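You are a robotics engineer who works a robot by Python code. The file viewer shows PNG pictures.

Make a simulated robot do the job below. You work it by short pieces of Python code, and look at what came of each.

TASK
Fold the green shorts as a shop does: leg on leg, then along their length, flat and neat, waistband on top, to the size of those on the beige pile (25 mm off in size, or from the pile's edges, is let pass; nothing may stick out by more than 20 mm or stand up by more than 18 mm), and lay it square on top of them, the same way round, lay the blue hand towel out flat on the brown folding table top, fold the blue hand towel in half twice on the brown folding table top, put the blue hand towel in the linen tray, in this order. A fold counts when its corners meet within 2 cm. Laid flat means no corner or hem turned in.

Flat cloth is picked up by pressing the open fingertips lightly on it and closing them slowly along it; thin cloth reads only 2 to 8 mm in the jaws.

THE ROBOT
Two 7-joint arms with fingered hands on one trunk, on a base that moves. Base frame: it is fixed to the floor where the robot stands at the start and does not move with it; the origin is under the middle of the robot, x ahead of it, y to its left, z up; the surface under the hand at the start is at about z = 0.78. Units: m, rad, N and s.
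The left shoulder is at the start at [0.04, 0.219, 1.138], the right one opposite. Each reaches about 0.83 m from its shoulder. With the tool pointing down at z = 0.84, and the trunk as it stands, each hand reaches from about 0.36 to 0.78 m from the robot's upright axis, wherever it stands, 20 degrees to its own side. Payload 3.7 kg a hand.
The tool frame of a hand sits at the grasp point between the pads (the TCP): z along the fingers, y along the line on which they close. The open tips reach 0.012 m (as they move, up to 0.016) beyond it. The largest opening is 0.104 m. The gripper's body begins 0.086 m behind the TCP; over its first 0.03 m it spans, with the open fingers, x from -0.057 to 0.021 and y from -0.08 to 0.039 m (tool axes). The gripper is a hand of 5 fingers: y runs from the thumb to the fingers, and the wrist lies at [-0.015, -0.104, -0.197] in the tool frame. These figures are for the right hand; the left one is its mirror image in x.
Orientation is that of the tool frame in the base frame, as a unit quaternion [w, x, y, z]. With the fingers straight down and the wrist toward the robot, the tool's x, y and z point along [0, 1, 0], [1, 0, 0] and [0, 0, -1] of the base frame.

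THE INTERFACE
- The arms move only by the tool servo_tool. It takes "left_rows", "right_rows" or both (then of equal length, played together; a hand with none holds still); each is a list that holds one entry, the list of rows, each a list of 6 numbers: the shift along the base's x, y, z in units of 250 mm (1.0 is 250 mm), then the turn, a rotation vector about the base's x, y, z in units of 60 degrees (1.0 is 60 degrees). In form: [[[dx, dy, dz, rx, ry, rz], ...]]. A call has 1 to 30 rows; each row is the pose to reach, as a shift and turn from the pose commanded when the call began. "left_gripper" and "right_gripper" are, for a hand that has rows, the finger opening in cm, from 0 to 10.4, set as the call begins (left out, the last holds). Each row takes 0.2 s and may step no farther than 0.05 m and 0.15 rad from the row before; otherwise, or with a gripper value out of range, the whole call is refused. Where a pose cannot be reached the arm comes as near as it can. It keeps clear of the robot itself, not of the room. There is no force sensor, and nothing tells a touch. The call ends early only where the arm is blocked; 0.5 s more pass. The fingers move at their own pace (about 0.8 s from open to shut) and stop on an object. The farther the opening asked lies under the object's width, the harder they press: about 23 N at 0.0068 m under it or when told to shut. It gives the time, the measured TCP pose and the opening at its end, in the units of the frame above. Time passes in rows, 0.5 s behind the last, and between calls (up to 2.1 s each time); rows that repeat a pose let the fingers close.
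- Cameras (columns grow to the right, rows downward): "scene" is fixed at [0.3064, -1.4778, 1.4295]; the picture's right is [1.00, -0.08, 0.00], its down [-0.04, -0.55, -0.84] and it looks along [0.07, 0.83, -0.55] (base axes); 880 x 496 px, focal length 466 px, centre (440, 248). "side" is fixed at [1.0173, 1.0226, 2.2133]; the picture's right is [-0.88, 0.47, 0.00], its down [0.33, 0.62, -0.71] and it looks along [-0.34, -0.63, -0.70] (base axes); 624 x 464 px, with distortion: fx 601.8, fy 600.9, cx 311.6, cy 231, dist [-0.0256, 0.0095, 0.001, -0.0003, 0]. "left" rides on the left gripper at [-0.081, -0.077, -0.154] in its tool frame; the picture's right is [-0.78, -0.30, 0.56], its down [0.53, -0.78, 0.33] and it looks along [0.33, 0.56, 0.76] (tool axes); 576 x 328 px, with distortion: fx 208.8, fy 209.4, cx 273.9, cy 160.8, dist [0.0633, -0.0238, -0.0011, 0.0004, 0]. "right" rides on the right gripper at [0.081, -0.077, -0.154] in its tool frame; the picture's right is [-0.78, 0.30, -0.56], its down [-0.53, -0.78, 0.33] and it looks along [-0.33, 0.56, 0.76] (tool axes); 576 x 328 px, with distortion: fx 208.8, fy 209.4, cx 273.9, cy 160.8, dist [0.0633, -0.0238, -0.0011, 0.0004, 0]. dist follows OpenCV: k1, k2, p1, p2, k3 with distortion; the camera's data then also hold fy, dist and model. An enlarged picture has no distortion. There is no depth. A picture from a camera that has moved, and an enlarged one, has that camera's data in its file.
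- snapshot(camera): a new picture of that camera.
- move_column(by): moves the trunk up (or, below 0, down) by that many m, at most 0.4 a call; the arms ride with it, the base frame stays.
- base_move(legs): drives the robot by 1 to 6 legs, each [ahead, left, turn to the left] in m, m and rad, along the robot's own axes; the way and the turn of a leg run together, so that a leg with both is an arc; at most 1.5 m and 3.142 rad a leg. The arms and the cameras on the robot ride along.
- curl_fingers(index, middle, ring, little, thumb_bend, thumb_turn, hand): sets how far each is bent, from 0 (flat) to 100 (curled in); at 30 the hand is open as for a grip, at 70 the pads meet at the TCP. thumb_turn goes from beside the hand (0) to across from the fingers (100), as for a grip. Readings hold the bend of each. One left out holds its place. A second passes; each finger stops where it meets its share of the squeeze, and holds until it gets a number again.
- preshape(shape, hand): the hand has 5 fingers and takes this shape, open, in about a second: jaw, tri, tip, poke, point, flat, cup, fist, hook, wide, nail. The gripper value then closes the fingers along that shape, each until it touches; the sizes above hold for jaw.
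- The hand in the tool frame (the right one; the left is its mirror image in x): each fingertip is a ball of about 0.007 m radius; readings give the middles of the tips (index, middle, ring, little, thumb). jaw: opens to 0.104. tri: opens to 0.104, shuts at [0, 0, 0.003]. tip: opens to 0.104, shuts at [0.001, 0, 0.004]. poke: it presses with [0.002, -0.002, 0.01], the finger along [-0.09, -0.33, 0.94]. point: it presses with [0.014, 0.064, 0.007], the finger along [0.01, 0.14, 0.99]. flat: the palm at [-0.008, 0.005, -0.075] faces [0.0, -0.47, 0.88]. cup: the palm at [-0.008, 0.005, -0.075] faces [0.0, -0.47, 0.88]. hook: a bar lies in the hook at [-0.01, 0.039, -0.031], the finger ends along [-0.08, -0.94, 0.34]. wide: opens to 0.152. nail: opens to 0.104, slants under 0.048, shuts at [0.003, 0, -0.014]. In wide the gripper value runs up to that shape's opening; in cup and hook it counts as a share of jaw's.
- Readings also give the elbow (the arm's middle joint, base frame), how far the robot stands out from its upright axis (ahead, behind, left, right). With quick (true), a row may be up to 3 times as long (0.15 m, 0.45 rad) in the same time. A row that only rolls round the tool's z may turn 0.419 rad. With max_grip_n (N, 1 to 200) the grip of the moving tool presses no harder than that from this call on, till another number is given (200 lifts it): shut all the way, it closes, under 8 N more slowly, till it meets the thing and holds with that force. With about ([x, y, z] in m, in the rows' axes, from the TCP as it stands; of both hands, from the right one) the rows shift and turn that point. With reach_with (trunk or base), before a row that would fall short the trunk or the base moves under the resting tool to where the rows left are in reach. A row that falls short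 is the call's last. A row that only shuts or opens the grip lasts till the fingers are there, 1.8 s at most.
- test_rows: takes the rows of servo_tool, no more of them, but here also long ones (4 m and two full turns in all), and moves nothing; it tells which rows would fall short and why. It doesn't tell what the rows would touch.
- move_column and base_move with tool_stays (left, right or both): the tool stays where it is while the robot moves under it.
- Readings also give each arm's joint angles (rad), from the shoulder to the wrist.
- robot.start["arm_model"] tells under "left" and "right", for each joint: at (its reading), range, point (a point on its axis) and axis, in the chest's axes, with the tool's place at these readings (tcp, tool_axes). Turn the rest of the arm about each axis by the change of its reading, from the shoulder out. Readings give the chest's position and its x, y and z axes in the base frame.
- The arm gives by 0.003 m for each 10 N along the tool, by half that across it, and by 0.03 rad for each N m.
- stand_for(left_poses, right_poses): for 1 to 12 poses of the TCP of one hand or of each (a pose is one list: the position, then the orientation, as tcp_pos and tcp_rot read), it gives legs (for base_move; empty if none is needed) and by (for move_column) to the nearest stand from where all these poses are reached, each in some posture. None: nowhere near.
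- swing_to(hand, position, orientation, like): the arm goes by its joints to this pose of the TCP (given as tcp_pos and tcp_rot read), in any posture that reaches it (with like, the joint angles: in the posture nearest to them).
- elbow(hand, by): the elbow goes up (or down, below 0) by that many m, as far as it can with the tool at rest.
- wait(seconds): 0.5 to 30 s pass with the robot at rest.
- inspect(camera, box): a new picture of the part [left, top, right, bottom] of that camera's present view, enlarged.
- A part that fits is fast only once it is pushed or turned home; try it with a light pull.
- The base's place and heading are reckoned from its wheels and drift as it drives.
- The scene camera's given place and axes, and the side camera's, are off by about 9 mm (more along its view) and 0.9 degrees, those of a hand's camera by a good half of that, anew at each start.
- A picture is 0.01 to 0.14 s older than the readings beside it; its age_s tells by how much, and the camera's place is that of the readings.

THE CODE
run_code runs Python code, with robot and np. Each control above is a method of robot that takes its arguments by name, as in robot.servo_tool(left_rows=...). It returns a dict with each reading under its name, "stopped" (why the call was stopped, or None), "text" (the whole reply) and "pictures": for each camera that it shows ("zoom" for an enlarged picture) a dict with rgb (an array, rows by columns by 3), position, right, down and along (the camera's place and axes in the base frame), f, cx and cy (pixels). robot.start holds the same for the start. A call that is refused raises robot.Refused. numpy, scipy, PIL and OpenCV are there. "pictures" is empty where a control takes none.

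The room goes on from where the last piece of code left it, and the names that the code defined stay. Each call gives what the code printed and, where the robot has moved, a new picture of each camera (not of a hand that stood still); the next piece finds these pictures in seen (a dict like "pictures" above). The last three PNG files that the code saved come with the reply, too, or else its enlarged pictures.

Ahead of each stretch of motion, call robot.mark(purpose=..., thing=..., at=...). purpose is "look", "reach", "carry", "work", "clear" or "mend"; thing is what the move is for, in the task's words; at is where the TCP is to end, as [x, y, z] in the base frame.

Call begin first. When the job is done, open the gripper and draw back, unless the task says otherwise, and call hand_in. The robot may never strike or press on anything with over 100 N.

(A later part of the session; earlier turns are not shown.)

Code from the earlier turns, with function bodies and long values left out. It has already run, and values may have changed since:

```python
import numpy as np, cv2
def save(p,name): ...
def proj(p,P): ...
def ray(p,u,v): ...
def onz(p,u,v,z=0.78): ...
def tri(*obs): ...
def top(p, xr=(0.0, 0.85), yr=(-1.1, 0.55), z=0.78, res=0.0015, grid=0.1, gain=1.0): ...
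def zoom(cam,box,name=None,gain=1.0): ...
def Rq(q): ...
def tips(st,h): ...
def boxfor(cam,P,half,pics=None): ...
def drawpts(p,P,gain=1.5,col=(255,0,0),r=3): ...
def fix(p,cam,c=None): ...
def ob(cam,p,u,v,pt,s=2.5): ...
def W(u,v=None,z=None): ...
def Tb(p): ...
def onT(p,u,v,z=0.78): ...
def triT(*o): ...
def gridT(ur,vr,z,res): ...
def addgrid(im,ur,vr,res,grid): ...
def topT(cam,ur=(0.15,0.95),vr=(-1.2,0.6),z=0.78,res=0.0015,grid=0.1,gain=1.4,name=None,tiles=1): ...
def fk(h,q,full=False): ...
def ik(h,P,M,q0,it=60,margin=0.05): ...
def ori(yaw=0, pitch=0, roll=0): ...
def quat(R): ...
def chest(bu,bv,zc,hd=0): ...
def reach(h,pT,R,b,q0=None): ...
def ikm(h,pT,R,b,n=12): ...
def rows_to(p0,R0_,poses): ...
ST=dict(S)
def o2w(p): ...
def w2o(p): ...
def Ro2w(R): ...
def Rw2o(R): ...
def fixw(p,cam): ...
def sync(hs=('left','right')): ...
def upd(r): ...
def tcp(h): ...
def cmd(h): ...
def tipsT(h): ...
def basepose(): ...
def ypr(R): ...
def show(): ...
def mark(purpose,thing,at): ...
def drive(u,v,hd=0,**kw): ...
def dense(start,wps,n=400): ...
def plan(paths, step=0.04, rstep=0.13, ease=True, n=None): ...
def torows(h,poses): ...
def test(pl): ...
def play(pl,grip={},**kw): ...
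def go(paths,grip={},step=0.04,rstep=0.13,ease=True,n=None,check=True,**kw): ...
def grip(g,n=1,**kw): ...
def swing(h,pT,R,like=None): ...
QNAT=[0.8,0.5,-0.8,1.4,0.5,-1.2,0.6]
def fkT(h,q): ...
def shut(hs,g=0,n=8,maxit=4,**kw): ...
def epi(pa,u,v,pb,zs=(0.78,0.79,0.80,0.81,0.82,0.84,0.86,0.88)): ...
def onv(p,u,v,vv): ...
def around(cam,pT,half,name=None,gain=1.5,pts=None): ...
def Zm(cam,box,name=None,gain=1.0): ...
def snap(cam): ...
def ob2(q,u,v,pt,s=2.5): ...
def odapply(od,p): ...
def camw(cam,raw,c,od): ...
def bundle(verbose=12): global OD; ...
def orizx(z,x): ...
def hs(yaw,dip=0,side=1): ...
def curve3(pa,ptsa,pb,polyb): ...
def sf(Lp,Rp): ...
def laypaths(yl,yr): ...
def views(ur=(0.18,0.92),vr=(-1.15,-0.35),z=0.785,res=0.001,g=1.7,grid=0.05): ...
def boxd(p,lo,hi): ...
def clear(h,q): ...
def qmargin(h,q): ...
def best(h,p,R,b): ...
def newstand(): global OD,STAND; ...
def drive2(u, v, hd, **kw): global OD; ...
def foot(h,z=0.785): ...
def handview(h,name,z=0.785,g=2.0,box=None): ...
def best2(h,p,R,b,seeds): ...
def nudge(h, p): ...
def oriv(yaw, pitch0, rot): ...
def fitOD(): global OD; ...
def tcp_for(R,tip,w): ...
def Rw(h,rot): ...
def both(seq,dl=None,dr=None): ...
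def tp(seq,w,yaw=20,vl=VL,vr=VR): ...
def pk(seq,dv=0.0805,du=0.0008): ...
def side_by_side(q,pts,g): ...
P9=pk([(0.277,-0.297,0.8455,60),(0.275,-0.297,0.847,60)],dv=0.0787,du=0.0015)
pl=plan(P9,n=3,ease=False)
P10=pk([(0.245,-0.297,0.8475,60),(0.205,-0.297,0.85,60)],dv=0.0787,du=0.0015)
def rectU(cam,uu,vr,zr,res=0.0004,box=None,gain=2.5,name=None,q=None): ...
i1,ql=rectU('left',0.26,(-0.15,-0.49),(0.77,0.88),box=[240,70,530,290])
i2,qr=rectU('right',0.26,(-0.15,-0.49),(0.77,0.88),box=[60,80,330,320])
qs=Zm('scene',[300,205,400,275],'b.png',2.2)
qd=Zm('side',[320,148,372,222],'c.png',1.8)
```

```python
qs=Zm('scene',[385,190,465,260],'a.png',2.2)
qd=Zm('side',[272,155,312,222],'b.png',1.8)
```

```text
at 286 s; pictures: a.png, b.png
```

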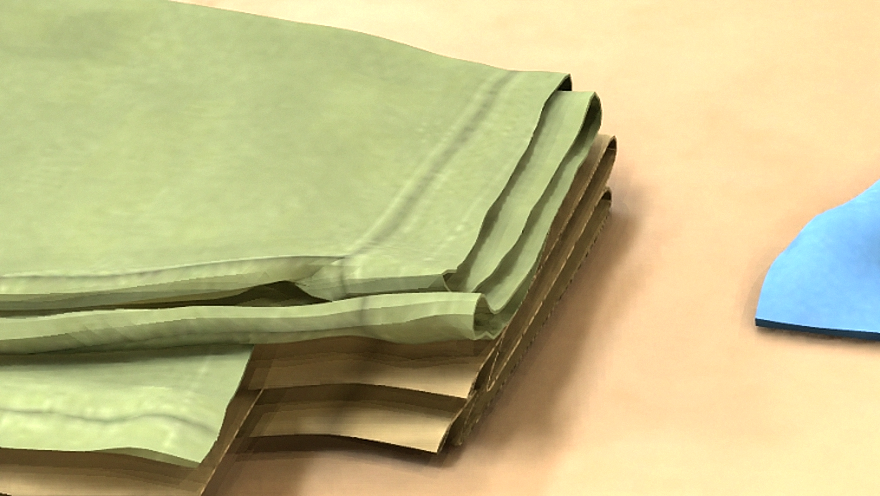

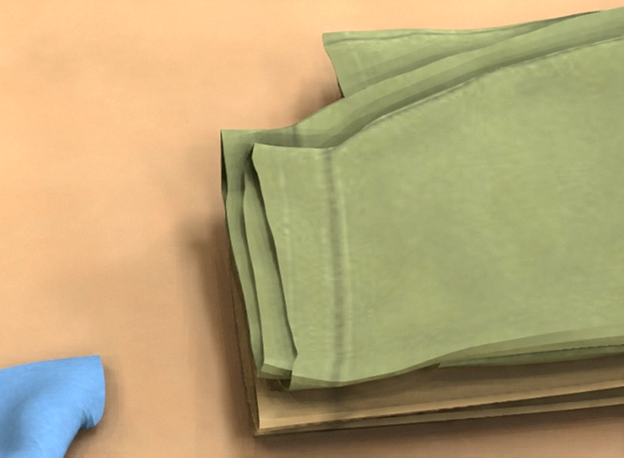

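```python
A=triT((qs,444,275),(qd,254,143));B=triT((qs,477,293),(qd,220,129));print(A,B,np.linalg.norm(A[0]-B[0]))
print('lower bottom',[np.round(onv(qs,474,340,vv),4).tolist() for vv in(-0.355,-0.36,-0.365)])
print('seam top half',triT((qs,340,257),(qd,331,148)))
print('hem',triT((qs,198,466),(qd,322,33)))
print('left top',triT((qs,569,74),(qd,290,388)),'left low',triT((qs,596,93),(qd,258,376)))
print('wb line left',triT((qs,507,72),(qd,338,385)))
print('pile top wb left',triT((qs,614,136),(qd,256,425)), 'pile hem corners',onT(qs,466,399,0.80),onT(qs,440,453,0.785))
```

```text
(array([ 0.4961, -0.3477,  0.8407]), [0.0002, 0.0002]) (array([ 0.512 , -0.3595,  0.8429]), [0.0009, 0.0009]) 0.01992209828306246
lower bottom [[0.509, -0.355, 0.821], [0.51, -0.36, 0.824], [0.512, -0.365, 0.828]]
seam top half (array([ 0.4564, -0.3412,  0.8376]), [0.0001, 0.0001])
hem (array([ 0.4469, -0.4568,  0.8234]), [0.0012, 0.0012])
left top (array([ 0.4958, -0.1714,  0.829 ]), [0.002, 0.002]) left low (array([ 0.5101, -0.183 ,  0.8286]), [0.0025, 0.0025])
wb line left (array([ 0.4715, -0.1725,  0.8268]), [0.0024, 0.0024])
pile top wb left (array([ 0.5141, -0.1723,  0.8052]), [0.0016, 0.0016]) pile hem corners [ 0.50732289 -0.36042759  0.8       ] [ 0.50176688 -0.37360726  0.785     ]
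at 286 s; pictures: none, as the robot has not moved
```

```python
qs=Zm('scene',[460,168,600,256],'a.png',2.0)
qd=Zm('side',[168,200,272,295],'b.png',1.8)
topT('side',(0.54,0.93),(-0.30,0.15),0.79,0.0005,0.05,1.7,'c.png')
```

```text
at 286 s; pictures: a.png, b.png, c.png
```

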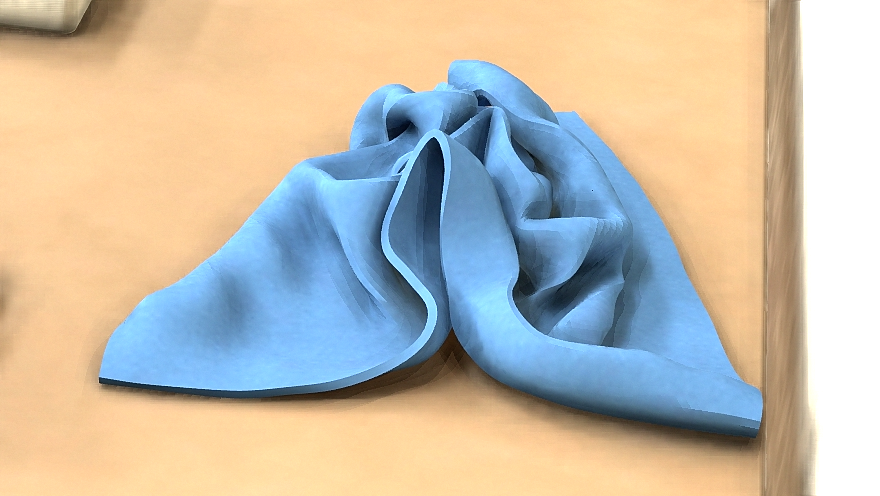

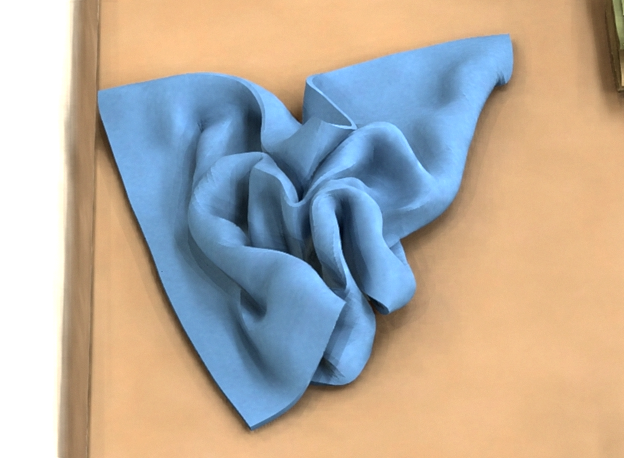

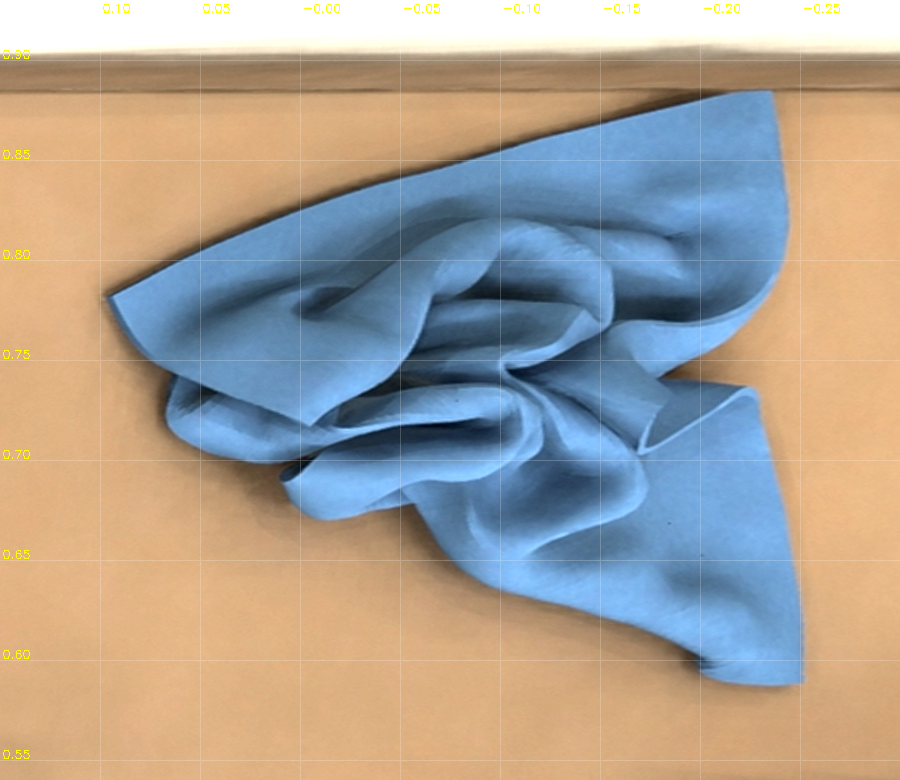

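```python
print('A',triT((qs,758,428),(qd,98,90)))
print('B',triT((qs,99,378),(qd,510,35)))
print('C',onT(qd,251,428,0.785),onT(qs,575,112,0.785))
print('loop top',triT((qs,437,132),(qd,355,128)))
for p in[(120,170),(150,255),(190,345),(230,400)]: print(onT(qd,*p,0.785).round(3))
```

```text
A (array([ 0.883 , -0.2321,  0.7941]), [0.0011, 0.0011])
B (array([ 0.588 , -0.2564,  0.7842]), [0.0001, 0.0001])
C [0.78237949 0.09062114 0.785     ] [0.78302847 0.08885118 0.785     ]
loop top (array([ 0.7096, -0.1021,  0.8548]), [0.0095, 0.0095])
[ 0.869 -0.158  0.785]
[ 0.848 -0.073  0.785]
[0.821 0.013 0.785]
[0.795 0.065 0.785]
at 286 s; pictures: none, as the robot has not moved
```

```python
polyB=[(510,35),(450,44),(400,55),(350,66),(312,75),(306,80),(315,92),(335,110),(353,125),(350,129),(335,125),(315,118)]
o=curve3(qs,[(100,379),(200,390),(300,386),(370,370),(410,347),(432,315),(428,295),(405,268),(386,240),(395,195),(415,155),(435,133)],qd,polyB)
polyA=[(98,90),(140,81),(190,72),(225,74),(255,84),(275,105),(300,122),(315,118)]
o=curve3(qs,[(755,430),(650,415),(570,403),(510,385),(470,360),(452,325),(445,270),(443,210),(446,160)],qd,polyA)
```

```text
(100, 379) [([0.588, -0.257, 0.784], [510.0, 35.0], 0.0004)]
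(200, 390) [([0.634, -0.253, 0.784], [448.0, 45.0], 0.0008)]
(300, 386) [([0.679, -0.242, 0.787], [387.0, 58.0], 0.0008)]
(370, 370) [([0.709, -0.23, 0.794], [345.0, 67.0], 0.0004)]
(410, 347) [([0.725, -0.218, 0.802], [322.0, 73.0], 0.0004), ([0.724, -0.2, 0.791], [325.0, 101.0], -0.0001), ([0.724, -0.186, 0.783], [328.0, 123.0], 0.0003)]
(432, 315) [([0.733, -0.204, 0.812], [310.0, 77.0], 0.0001), ([0.732, -0.198, 0.809], [310.0, 86.0], -0.0001)]
(428, 295) [([0.729, -0.198, 0.819], [313.0, 75.0], 0.0), ([0.729, -0.187, 0.812], [315.0, 92.0], -0.0002), ([0.728, -0.169, 0.802], [319.0, 120.0], 0.0002)]
(405, 268) [([0.717, -0.191, 0.827], [330.0, 71.0], 0.0002), ([0.716, -0.166, 0.813], [335.0, 110.0], -0.0002), ([0.715, -0.156, 0.808], [338.0, 126.0], 0.0001)]
(386, 240) [([0.706, -0.183, 0.836], [345.0, 67.0], 0.0004), ([0.704, -0.146, 0.816], [352.0, 125.0], -0.0003), ([0.704, -0.146, 0.816], [353.0, 125.0], 0.0)]
(395, 195) [([0.707, -0.167, 0.852], [342.0, 68.0], 0.0006), ([0.705, -0.131, 0.833], [350.0, 122.0], -0.0001), ([0.704, -0.127, 0.831], [351.0, 128.0], 0.0)]
(415, 155) [([0.713, -0.15, 0.865], [332.0, 70.0], 0.0003), ([0.711, -0.123, 0.852], [338.0, 112.0], -0.0001), ([0.711, -0.114, 0.847], [340.0, 126.0], 0.0001)]
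(435, 133) [([0.72, -0.14, 0.873], [320.0, 73.0], 0.0004), ([0.719, -0.123, 0.865], [323.0, 100.0], -0.0), ([0.718, -0.108, 0.857], [327.0, 122.0], 0.0003)]
(755, 430) [([0.881, -0.233, 0.794], [102.0, 89.0], -0.0004)]
(650, 415) [([0.835, -0.238, 0.796], [167.0, 76.0], -0.0)]
(570, 403) [([0.8, -0.236, 0.795], [216.0, 74.0], -0.0003)]
(510, 385) [([0.772, -0.223, 0.792], [256.0, 85.0], -0.0001)]
(470, 360) [([0.752, -0.197, 0.787], [286.0, 112.0], -0.0001)]
(452, 325) [([0.741, -0.178, 0.794], [301.0, 122.0], -0.0001)]
(445, 270) [([0.734, -0.16, 0.812], [309.0, 120.0], -0.0001)]
(443, 210) [([0.729, -0.139, 0.833], [314.0, 118.0], -0.0002)]
(446, 160) [([0.726, -0.121, 0.85], [315.0, 118.0], -0.0008)]
at 286 s; pictures: none, as the robot has not moved
```

```python
qs=Zm('scene',[80,60,330,330],None);qd=Zm('side',[400,60,560,280],None)
bu,bv,hd=basepose()
# reference marks on the robot's mid plane and side planes
def marks(vv): return np.array([(bu+x,bv+vv,z) for x in(-0.1,0,0.1) for z in(0.7,0.78,0.85,0.95)])
save(drawpts(qs,W(marks(-0.07)),2.5),'a.png');save(drawpts(qd,W(marks(0.07)),2.2),'b.png')
print(marks(0).round(2).tolist())
```

```text
[[-0.25, -0.28, 0.7], [-0.25, -0.28, 0.78], [-0.25, -0.28, 0.85], [-0.25, -0.28, 0.95], [-0.15, -0.28, 0.7], [-0.15, -0.28, 0.78], [-0.15, -0.28, 0.85], [-0.15, -0.28, 0.95], [-0.05, -0.28, 0.7], [-0.05, -0.28, 0.78], [-0.05, -0.28, 0.85], [-0.05, -0.28, 0.95]]
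at 286 s; pictures: a.png, b.png
```

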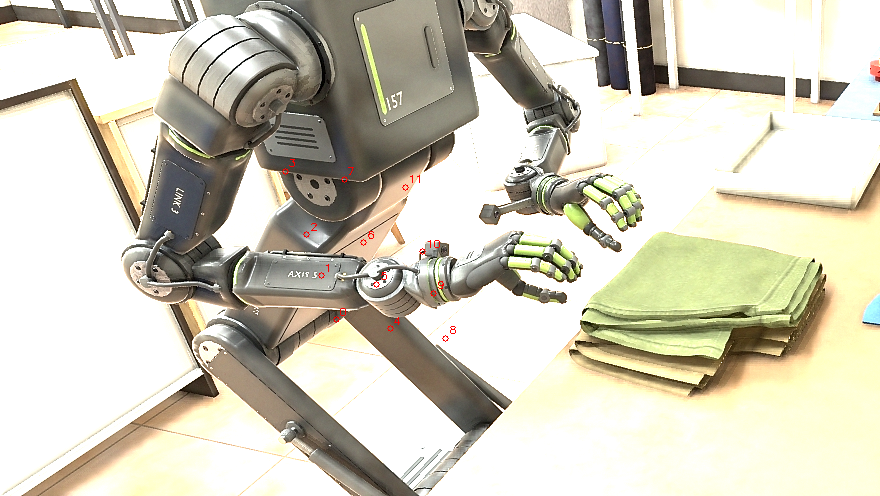

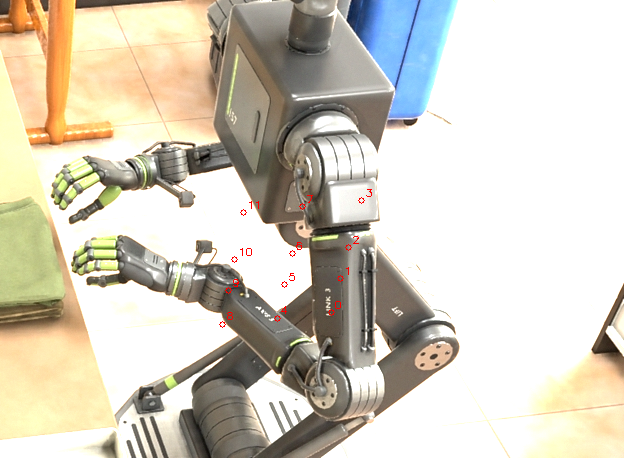

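```python
for b in[(0.13,-0.09,1.137,6),(0.12,-0.10,1.137,8),(0.13,-0.09,1.10,6)]:
    print(b)
    for h,p,R in(('left',(0.757,0.05,0.795),ori(24,0)),('right',(0.83,-0.21,0.795),ori(10,0))):
        q,e=reach(h,p,R,b,QNAT[h] if isinstance(QNAT,dict) else QNAT);print(' ',h,q.round(2),round(e,4))
PA={'left':[((0.213,-0.217,0.888),ori(-20,60)),((0.28,-0.212,0.925),ori(-15,50)),((0.36,-0.205,0.96),ori(-3,32)),((0.43,-0.20,0.975),ori(12,12))],
    'right':[((0.211,-0.381,0.888),ori(20,60)),((0.28,-0.395,0.925),ori(20,50)),((0.365,-0.425,0.96),ori(14,32)),((0.445,-0.455,0.975),ori(6,12))]}
pl=plan(PA,0.04,0.13);test(pl)
b=(*basepose()[:2],1.137,basepose()[2])
for h in pl:
    q=ST[h+'_joint angles']
    for p,R in pl[h]:
        q,e=reach(h,p,R,b,q)
        print(h,q.round(2),round(e,4))
```

```text
(0.13, -0.09, 1.137, 6)
  left [ 0.94  0.09 -0.87  1.09  0.17 -1.38  1.02] 0.0
  right [ 1.    0.33 -0.81  0.95  0.61 -1.03  0.35] 0.0002
(0.12, -0.1, 1.137, 8)
  left [ 0.98  0.03 -0.87  0.98  0.18 -1.32  0.98] 0.0001
  right [ 1.    0.34 -0.8   0.92  0.61 -1.02  0.36] 0.0003
(0.13, -0.09, 1.1, 6)
  left [ 0.99  0.1  -0.86  1.15  0.21 -1.47  1.  ] 0.0
  right [ 1.04  0.36 -0.79  1.02  0.63 -1.12  0.36] 0.0002
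11 rows; ['every row is in reach']
left [ 0.02  0.75 -1.13  2.27 -1.4  -0.88  1.65] 0.0002
left [ 0.06  0.74 -1.09  2.36 -1.23 -0.89  1.5 ] 0.0001
left [ 0.18  0.69 -1.03  2.4  -0.89 -0.96  1.26] 0.0001
left [ 0.33  0.63 -0.99  2.38 -0.6  -1.09  1.1 ] 0.0002
left [ 0.47  0.54 -0.94  2.35 -0.38 -1.26  0.99] 0.0002
left [ 0.59  0.45 -0.89  2.28 -0.22 -1.42  0.91] 0.0002
left [ 0.69  0.36 -0.84  2.17 -0.11 -1.55  0.87] 0.0001
left [ 0.78  0.28 -0.8   2.05 -0.04 -1.65  0.85] 0.0001
left [ 0.86  0.21 -0.76  1.91  0.02 -1.73  0.84] 0.0001
left [ 0.92  0.16 -0.73  1.78  0.05 -1.78  0.84] 0.0001
left [ 0.96  0.13 -0.71  1.71  0.06 -1.81  0.84] 0.0
right [-0.66  0.16 -0.19  2.31 -1.    0.11  1.02] 0.0001
right [-0.56  0.39 -0.3   2.4  -0.96 -0.17  1.09] 0.0001
right [-0.26  0.67 -0.47  2.44 -0.69 -0.54  1.07] 0.0002
right [ 0.01  0.78 -0.55  2.43 -0.38 -0.73  1.  ] 0.0
right [ 0.24  0.82 -0.6   2.4  -0.11 -0.9   0.93] 0.0003
right [ 0.44  0.82 -0.63  2.34  0.12 -1.04  0.86] 0.0002
right [ 0.6   0.79 -0.65  2.24  0.29 -1.16  0.8 ] 0.0001
right [ 0.74  0.75 -0.66  2.12  0.43 -1.25  0.75] 0.0001
right [ 0.85  0.69 -0.68  1.99  0.52 -1.34  0.7 ] 0.0001
right [ 0.93  0.65 -0.69  1.87  0.58 -1.4   0.66] 0.0001
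right [ 0.97  0.62 -0.7   1.8   0.61 -1.44  0.63] 0.0
at 286 s; pictures: scene, side
```

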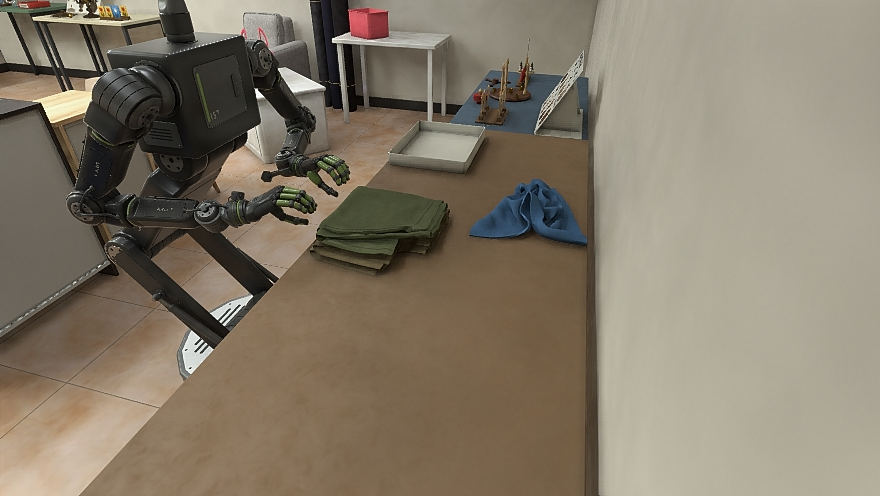

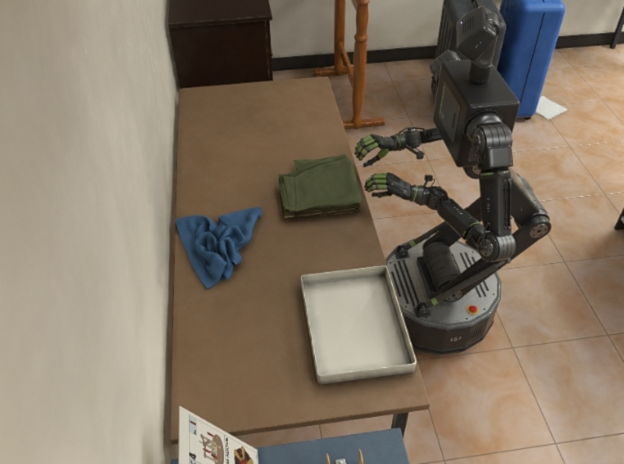

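```python
mark('reach','blue hand towel',(0.83,-0.21,0.795))
play(pl)
show()
if min(Tb(o2w(ST[h+'_elbow']))[2] for h in('left','right'))>0.92:
    drive2(0.10,-0.10,7);show()
qs=Zm('scene',[440,90,620,260],None);qd=Zm('side',[160,150,300,300],None)
pts=np.vstack([tipsT('left'),tipsT('right')])
save(drawpts(qs,W(pts),1.9),'a.png');save(drawpts(qd,W(pts),1.7),'b.png')
```

```text
t 289.8 base [-0.149 -0.278  0.795] chest z 1.1365
left [ 0.4311 -0.2033  0.9763] [12.1 11.8 -0. ] w 0.0362 q [ 1.02  0.19 -0.8   1.72  0.15 -1.81  0.93] elb [ 0.16 -0.01  0.98]
right [ 0.4436 -0.4549  0.9766] [ 5.8 12.1  0.1] w 0.0339 q [ 0.95  0.59 -0.64  1.82  0.58 -1.48  0.6 ] elb [ 0.12 -0.66  0.99]
t 292.4 base [ 0.101 -0.098  6.352] chest z 1.1352
left [0.6723 0.033  0.9756] [17.9 11.9  0.1] w 0.0362 q [ 1.02  0.19 -0.8   1.72  0.15 -1.81  0.93] elb [0.39 0.2  0.99]
right [ 0.7115 -0.2174  0.9756] [11.9 12.1  0. ] w 0.0339 q [ 0.95  0.59 -0.64  1.81  0.58 -1.48  0.6 ] elb [ 0.41 -0.45  0.99]
at 292 s; pictures: scene, right, left, side, a.png, b.png
```

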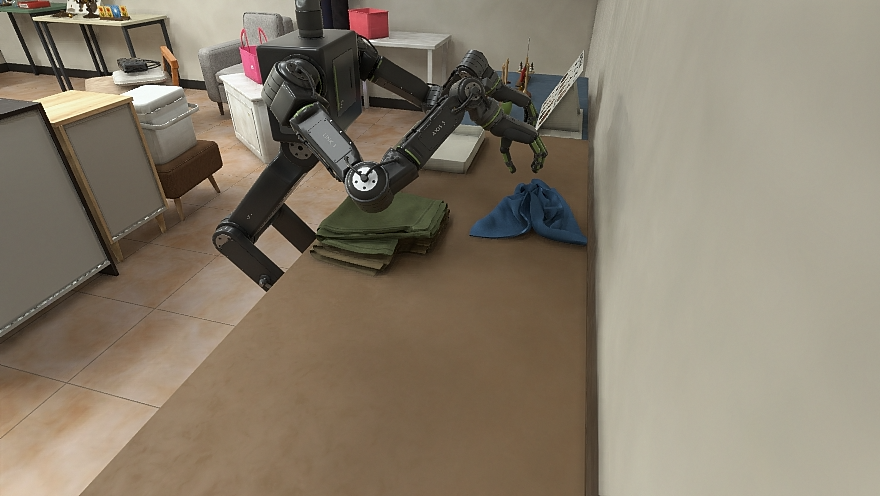

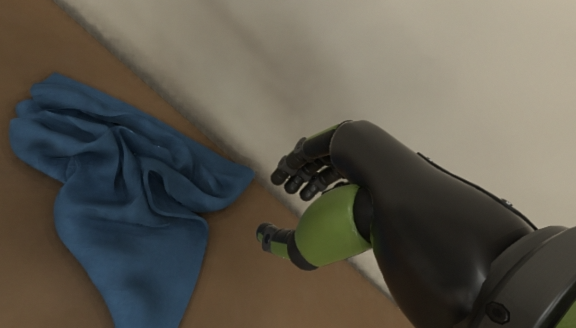

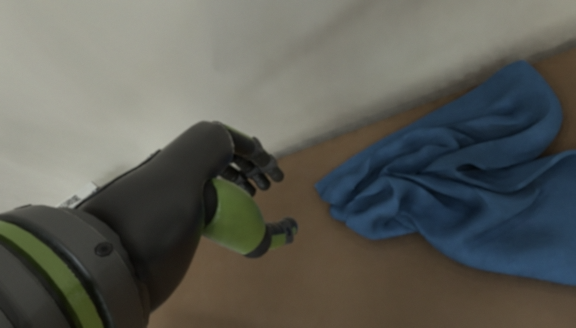

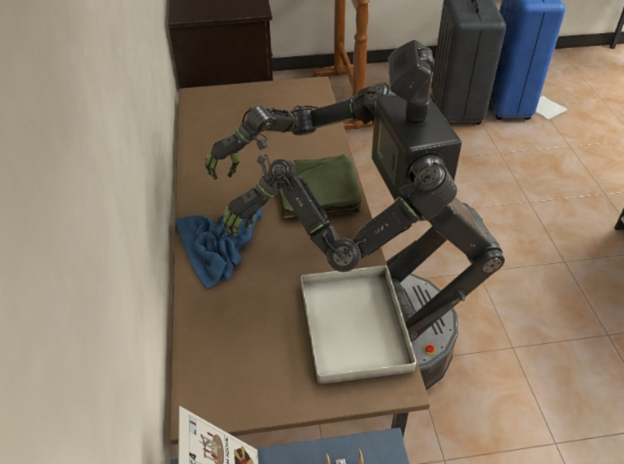

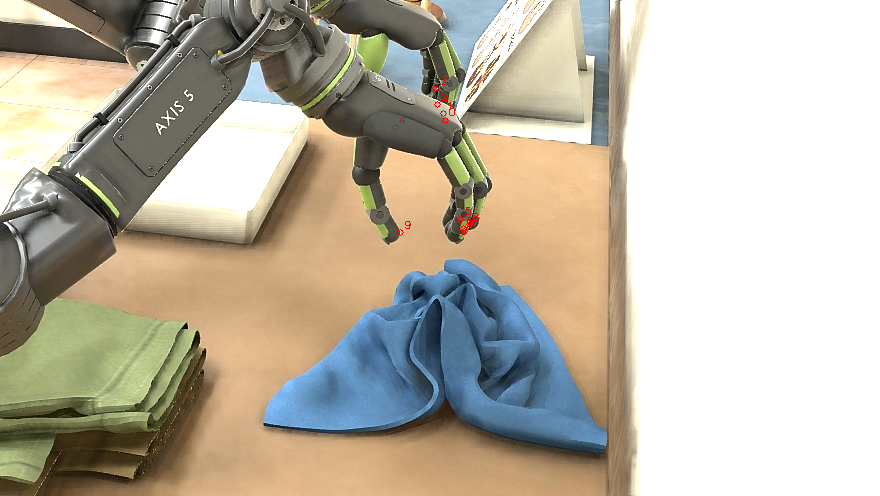

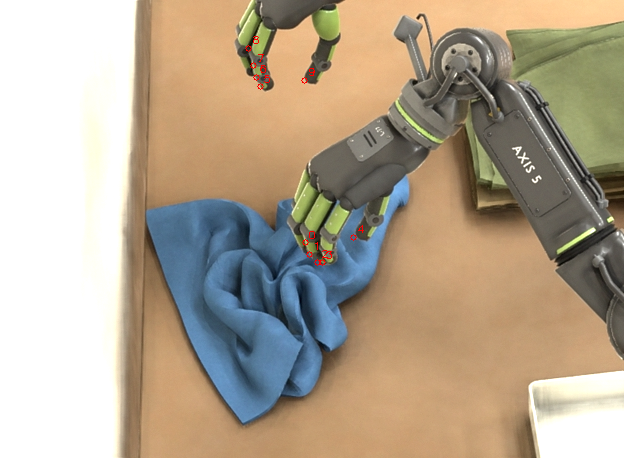

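```python
tl=tips(ST,'left');tr=tips(ST,'right')
ob2(qs,391,236,tr[4],1.5);ob2(qd,312,78,tr[4],1.5);ob2(qd,268,85,tr[0],1.5);ob2(qd,362,234,tl[4],1.5)
fitOD();show()
ql=Zm('left',[290,130,430,260],None);qr=Zm('right',[150,120,290,230],None)
pC=np.array([[0.783,0.09,0.784]]);pA=np.array([[0.883,-0.233,0.793],[0.885,-0.24,0.784]])
save(drawpts(ql,W(pC),2.6),'a.png');save(drawpts(qr,W(pA),2.6),'b.png')
qd=Zm('side',[180,245,250,295],'c.png',1.9)
```

```text
res [-0.5 -2.5 -0.2 -0.2 -0.5 -0.6 -0.1  0.2] OD [-0.0033  0.009   0.0185] base [ 0.0927 -0.1022  6.4771]
t 292.4 base [ 0.093 -0.102  6.477] chest z 1.1352
left [0.6639 0.0305 0.9756] [18.1 11.9  0.1] w 0.0362 q [ 1.02  0.19 -0.8   1.72  0.15 -1.81  0.93] elb [0.38 0.2  0.99]
right [ 0.7036 -0.2198  0.9756] [12.  12.1  0. ] w 0.0339 q [ 0.95  0.59 -0.64  1.81  0.58 -1.48  0.6 ] elb [ 0.41 -0.45  0.99]
at 292 s; pictures: a.png, b.png, c.png
```

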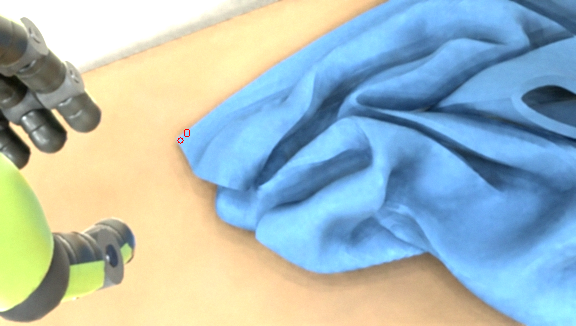

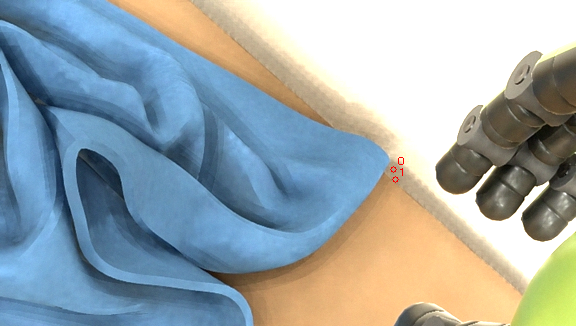

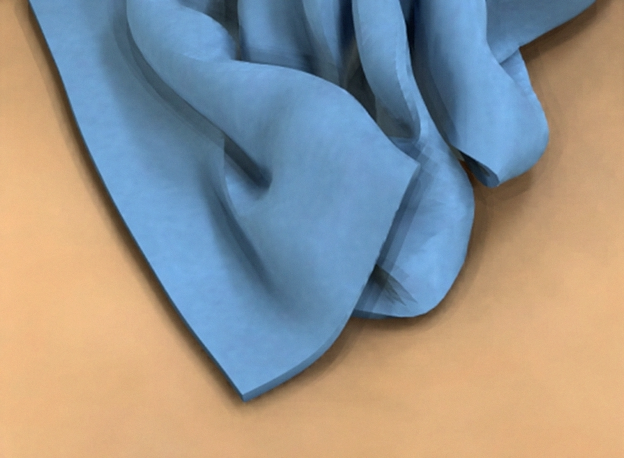

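```python
qs=Zm('scene',[530,205,600,255],None)
save(np.clip(qs['rgb']*2.3,0,255).astype(np.uint8),'a.png')
print('C',triT((ql,178,142),(qd,244,396)))
print('C kink',triT((ql,195,174),(qd,322,355)))
print('CD',triT((ql,250,190),(qd,417,163)),triT((ql,250,190),(qd,385,240)),triT((ql,222,185),(qd,352,308)))
print('lobe',[onT(qd,x,y,0.787).round(3).tolist() for x,y in[(355,314),(420,316),(465,260)]])
for p in[(245,398),(200,335),(150,260),(100,178)]: print('AC',onT(qd,*p,0.783).round(3))
qd2=Zm('side',[168,205,228,250],'b.png',1.9)
```

```text
C (array([0.7818, 0.0909, 0.7849]), [0.0004, 0.0004])
C kink (array([0.7533, 0.0776, 0.7857]), [0.0016, 0.0016])
CD (array([0.7156, 0.0255, 0.8228]), [0.0, 0.0]) (array([0.7292, 0.0354, 0.7949]), [0.0012, 0.0012]) (array([0.7417, 0.0578, 0.7856]), [0.0022, 0.0022])
lobe [[0.743, 0.061, 0.787], [0.72, 0.065, 0.787], [0.703, 0.041, 0.787]]
AC [0.782 0.09  0.783]
AC [0.797 0.059 0.783]
AC [0.814 0.021 0.783]
AC [ 0.832 -0.021  0.783]
at 292 s; pictures: a.png, b.png
```

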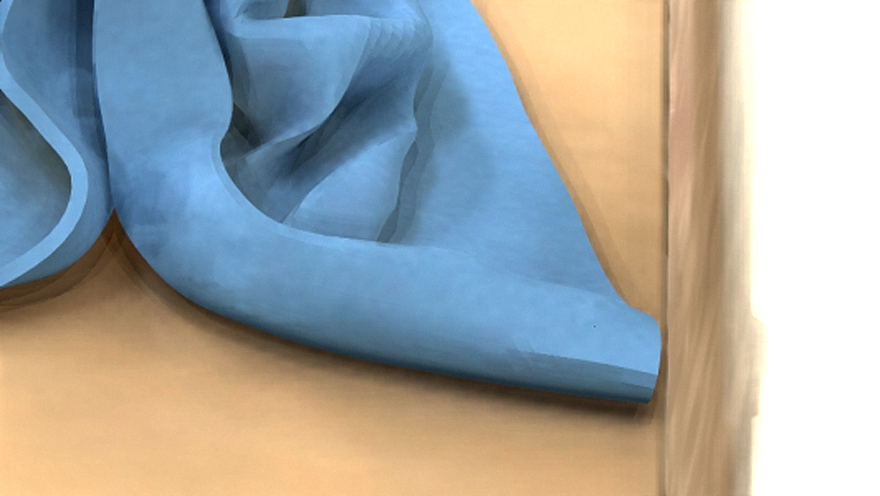

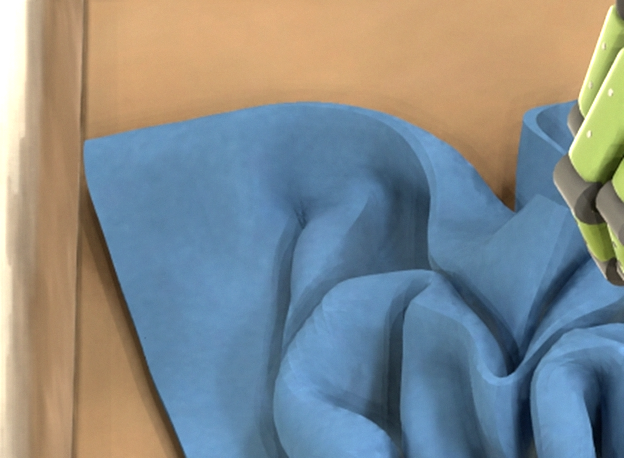

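```python
b=(*basepose()[:2],1.135,basepose()[2])
for yaw in(26,20,15):
    q,e=reach('left',(0.7815,0.057,0.7935),ori(yaw,0),b,ST['left_joint angles']);print(yaw,q.round(2),round(e,4))
PC={'left':[((0.735,0.042,0.885),ori(20,5)),((0.762,0.049,0.828),ori(20,0))]}
pl=plan(PC,0.04);print(len(pl['left']))
mark('reach','blue hand towel',(0.7815,0.057,0.7935))
play(pl,{'left':4.2})
show();print(tipsT('left').round(3))
ql=handview('left','a.png',0.785,2.4,[190,120,400,290])
qd=Zm('side',[170,215,260,300],'b.png',1.9)
```

```text
26 [ 1.14 -0.1  -0.8   0.5   0.17 -1.1   0.92] 0.0001
20 [ 1.12 -0.06 -0.8   0.57  0.23 -1.08  0.81] 0.0002
15 [ 1.11 -0.03 -0.81  0.61  0.29 -1.05  0.71] 0.0001
6
t 294.1 base [ 0.093 -0.102  6.477] chest z 1.1355
left [0.7599 0.051  0.8268] [19.9  0.  -0.2] w 0.0419 q [ 1.06  0.05 -0.82  0.93  0.25 -1.3   0.86] elb [0.39 0.16 0.99]
right [ 0.7026 -0.2195  0.9753] [12.  12.   0.1] w 0.0339 q [ 0.95  0.59 -0.64  1.82  0.58 -1.48  0.6 ] elb [ 0.4  -0.46  0.99]
[[0.788 0.055 0.823]
 [0.783 0.071 0.823]
 [0.777 0.087 0.827]
 [0.774 0.101 0.839]
 [0.733 0.041 0.824]]
at 294 s; pictures: scene, left, side, a.png, b.png
```

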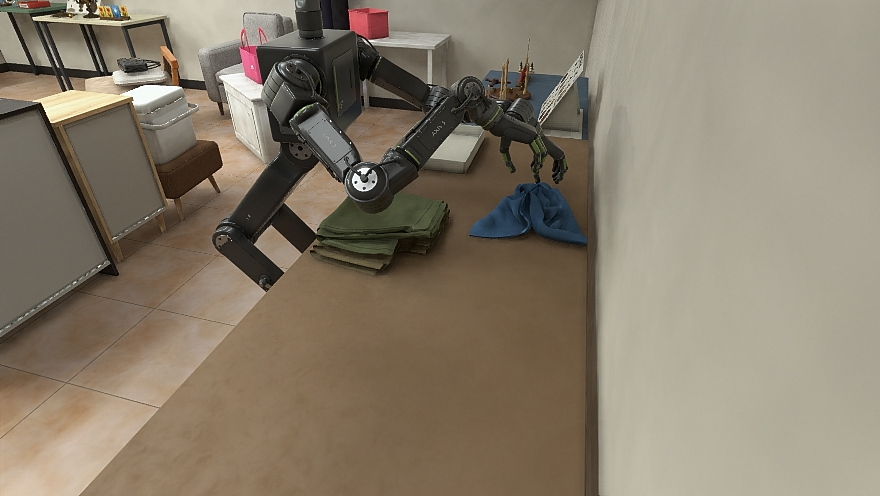

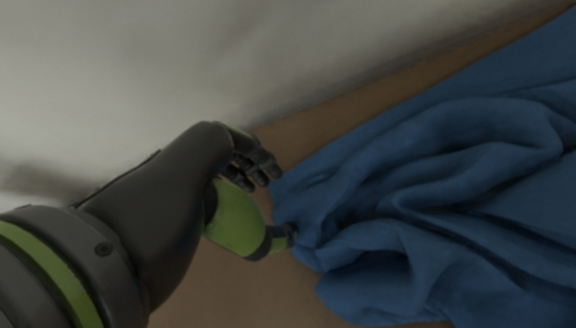

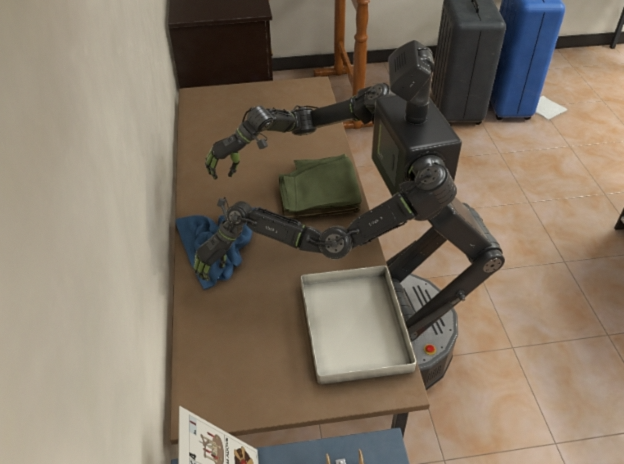

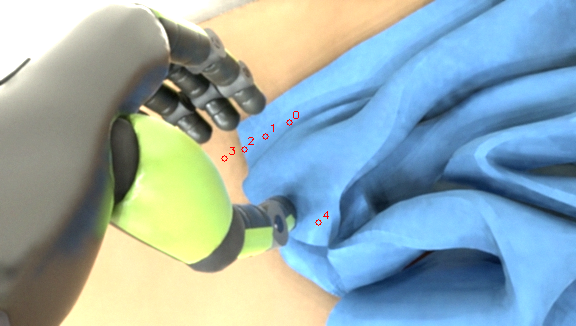

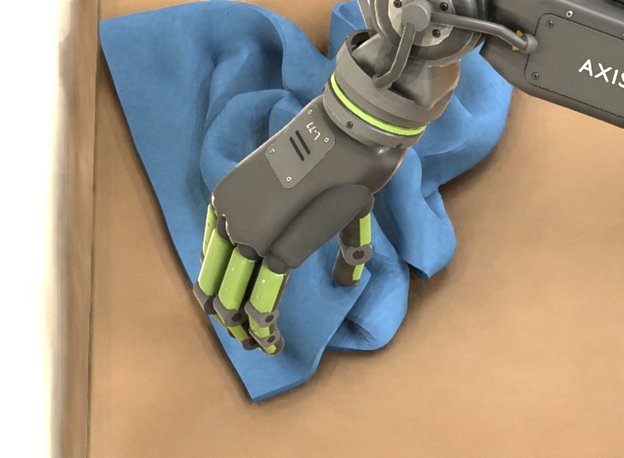

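```python
go({'left':[((0.766,0.050,0.810),ori(22,0)),((0.781,0.055,0.7935),ori(24,0))]},step=0.012,check=False)
show();print(tipsT('left').round(3))
ql=handview('left','a.png',0.785,2.6,[190,120,400,290])
qd=Zm('side',[175,235,255,300],'b.png',1.9)
```

```text
t 295.7 base [ 0.093 -0.102  6.477] chest z 1.1374
left [0.781  0.0523 0.7989] [23.6 -0.3  0. ] w 0.0447 q [ 1.13 -0.05 -0.87  0.61  0.26 -1.13  0.9 ] elb [0.4  0.12 1.02]
right [ 0.7024 -0.2199  0.9763] [12.  12.2  0.1] w 0.0339 q [ 0.94  0.59 -0.64  1.81  0.57 -1.47  0.6 ] elb [ 0.4  -0.45  0.99]
[[0.809 0.058 0.795]
 [0.803 0.074 0.795]
 [0.796 0.089 0.799]
 [0.791 0.103 0.811]
 [0.75  0.041 0.797]]
at 296 s; pictures: scene, left, side, a.png, b.png
```

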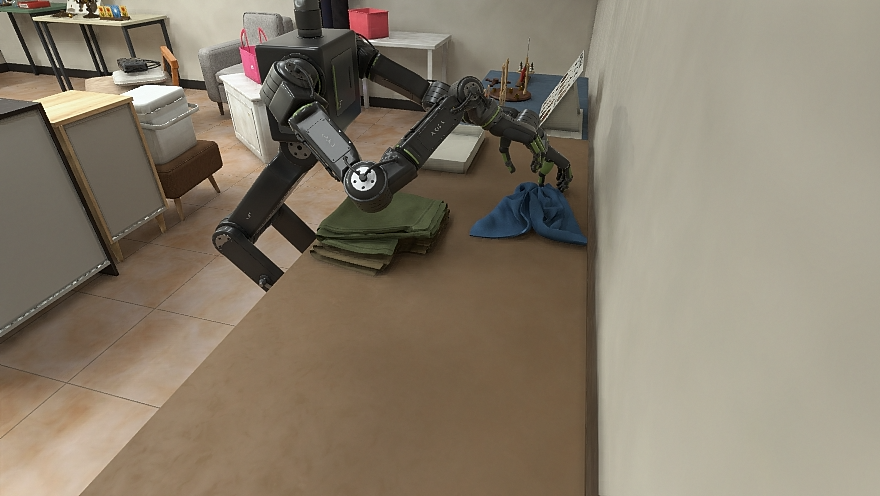

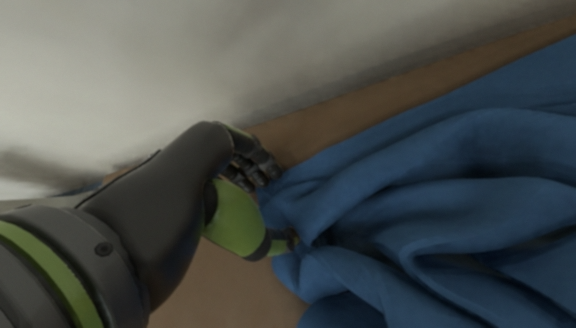

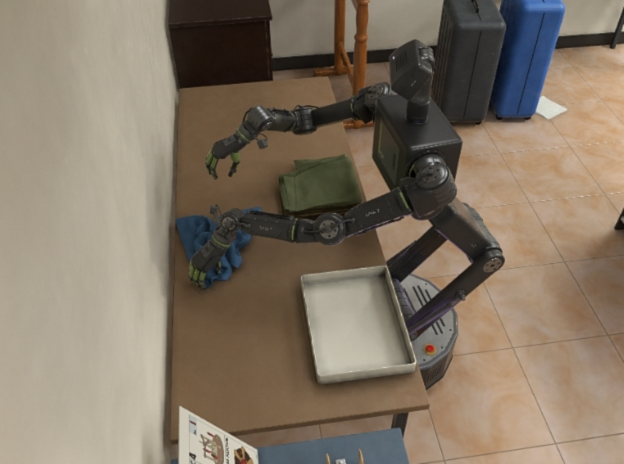

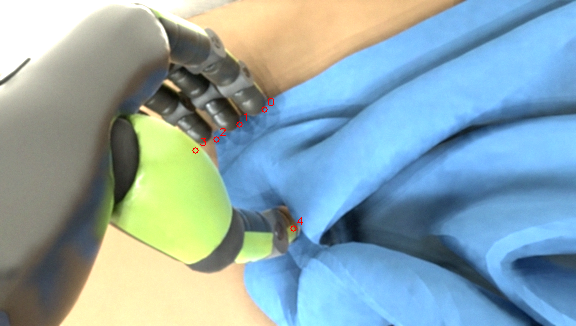

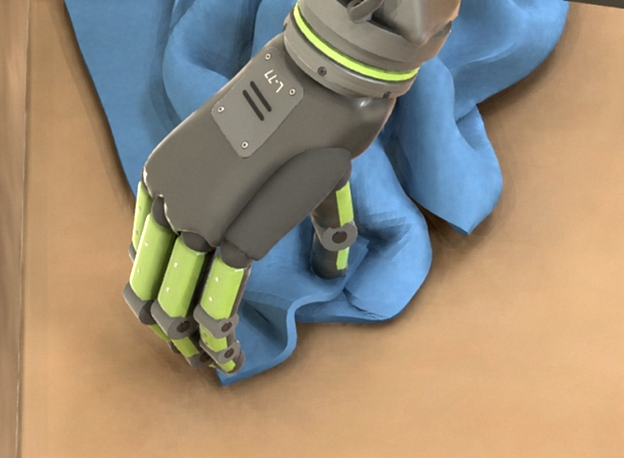

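```python
shut(['left'],n=9)
print(np.round(ST['left_fingertips'],4).tolist())
ql=handview('left','a.png',0.785,2.6,[190,120,400,290])
qd=Zm('side',[175,235,255,300],'b.png',1.9)
```

```text
t 298.6 w [0.0004] [[72.0, 72.0, 72.0, 72.0, 58.0, 100.0]] [[0.7808, 0.0525, 0.7984]]
[[-0.0064, -0.0022, 0.0015], [0.0114, -0.0017, 0.0031], [0.0279, -0.0005, -0.0001], [0.0424, 0.0015, -0.0121], [0.001, -0.0204, 0.0017]]
at 299 s; pictures: scene, left, side, a.png, b.png
```

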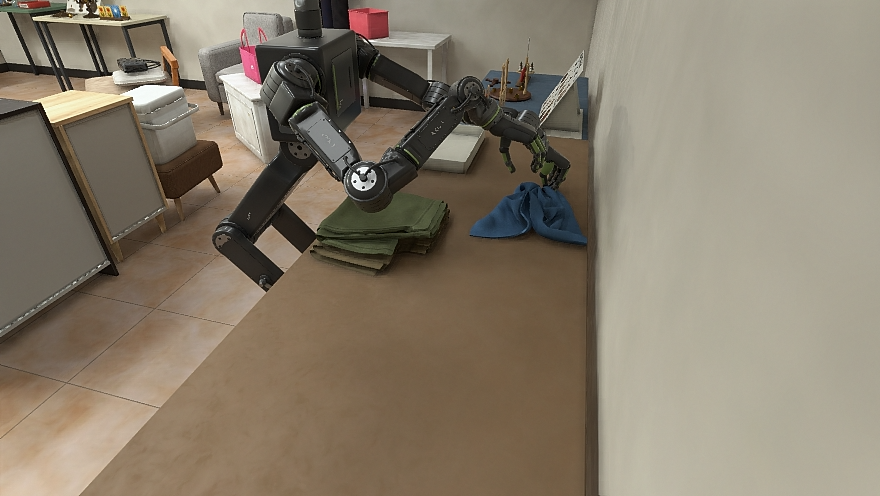

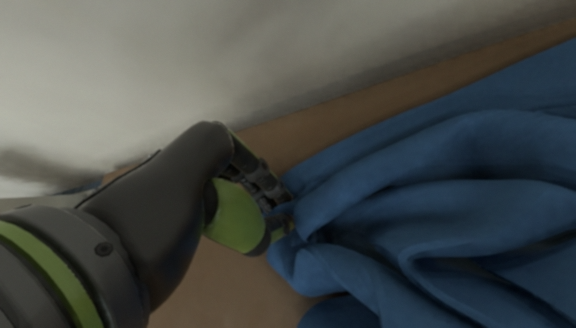

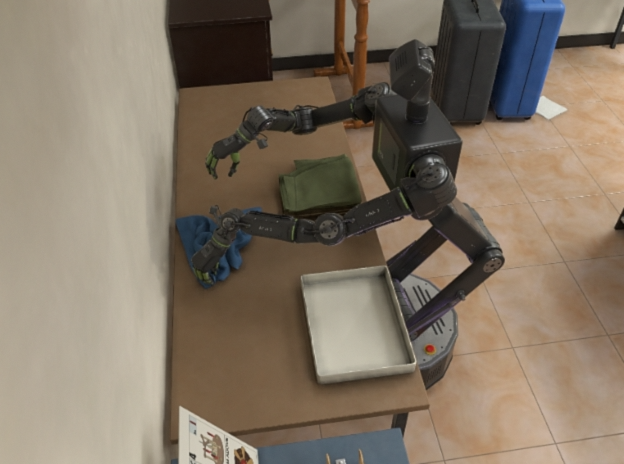

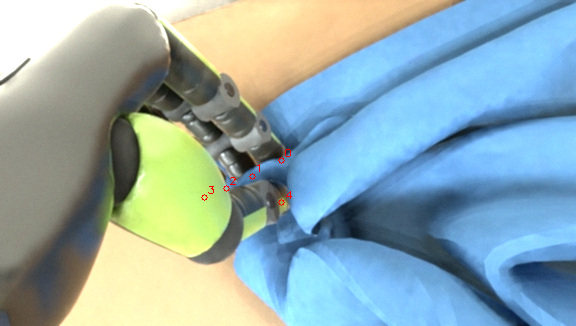

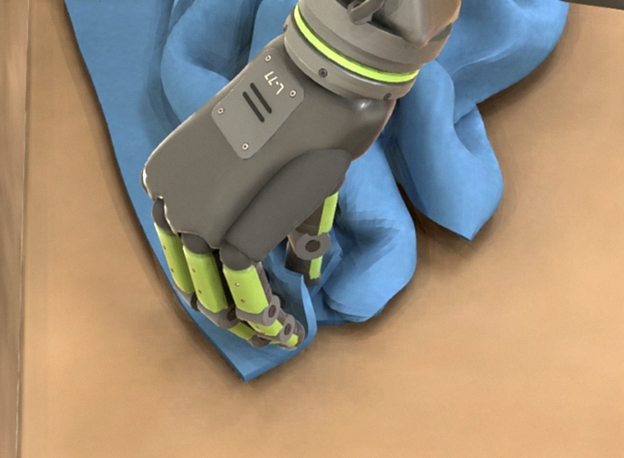

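```python
mark('carry','blue hand towel',(0.62,0.05,1.40))
go({'left':[((0.779,0.054,0.81),ori(24,0)),((0.768,0.056,0.875),ori(22,3))]},step=np.array([0.008]*1+[0.02])[0] if False else 0.016,check=False)
print(np.round(ST['left_fingertips'],4).tolist(),ST['left_bend'])
ql=Zm('left',[190,120,400,290],'a.png',2.6)
qd=Zm('side',[170,215,260,300],'b.png',1.9)
qs=Zm('scene',[490,120,600,230],'c.png',2.2)
```

```text
[[-0.0057, -0.0012, 0.0029], [0.0114, -0.0017, 0.0031], [0.0279, -0.0005, -0.0001], [0.0424, 0.0015, -0.0121], [-0.0006, -0.0201, 0.0019]] [72.0, 72.0, 72.0, 72.0, 58.0, 100.0]
at 301 s; pictures: scene, left, side, a.png, b.png, c.png
```

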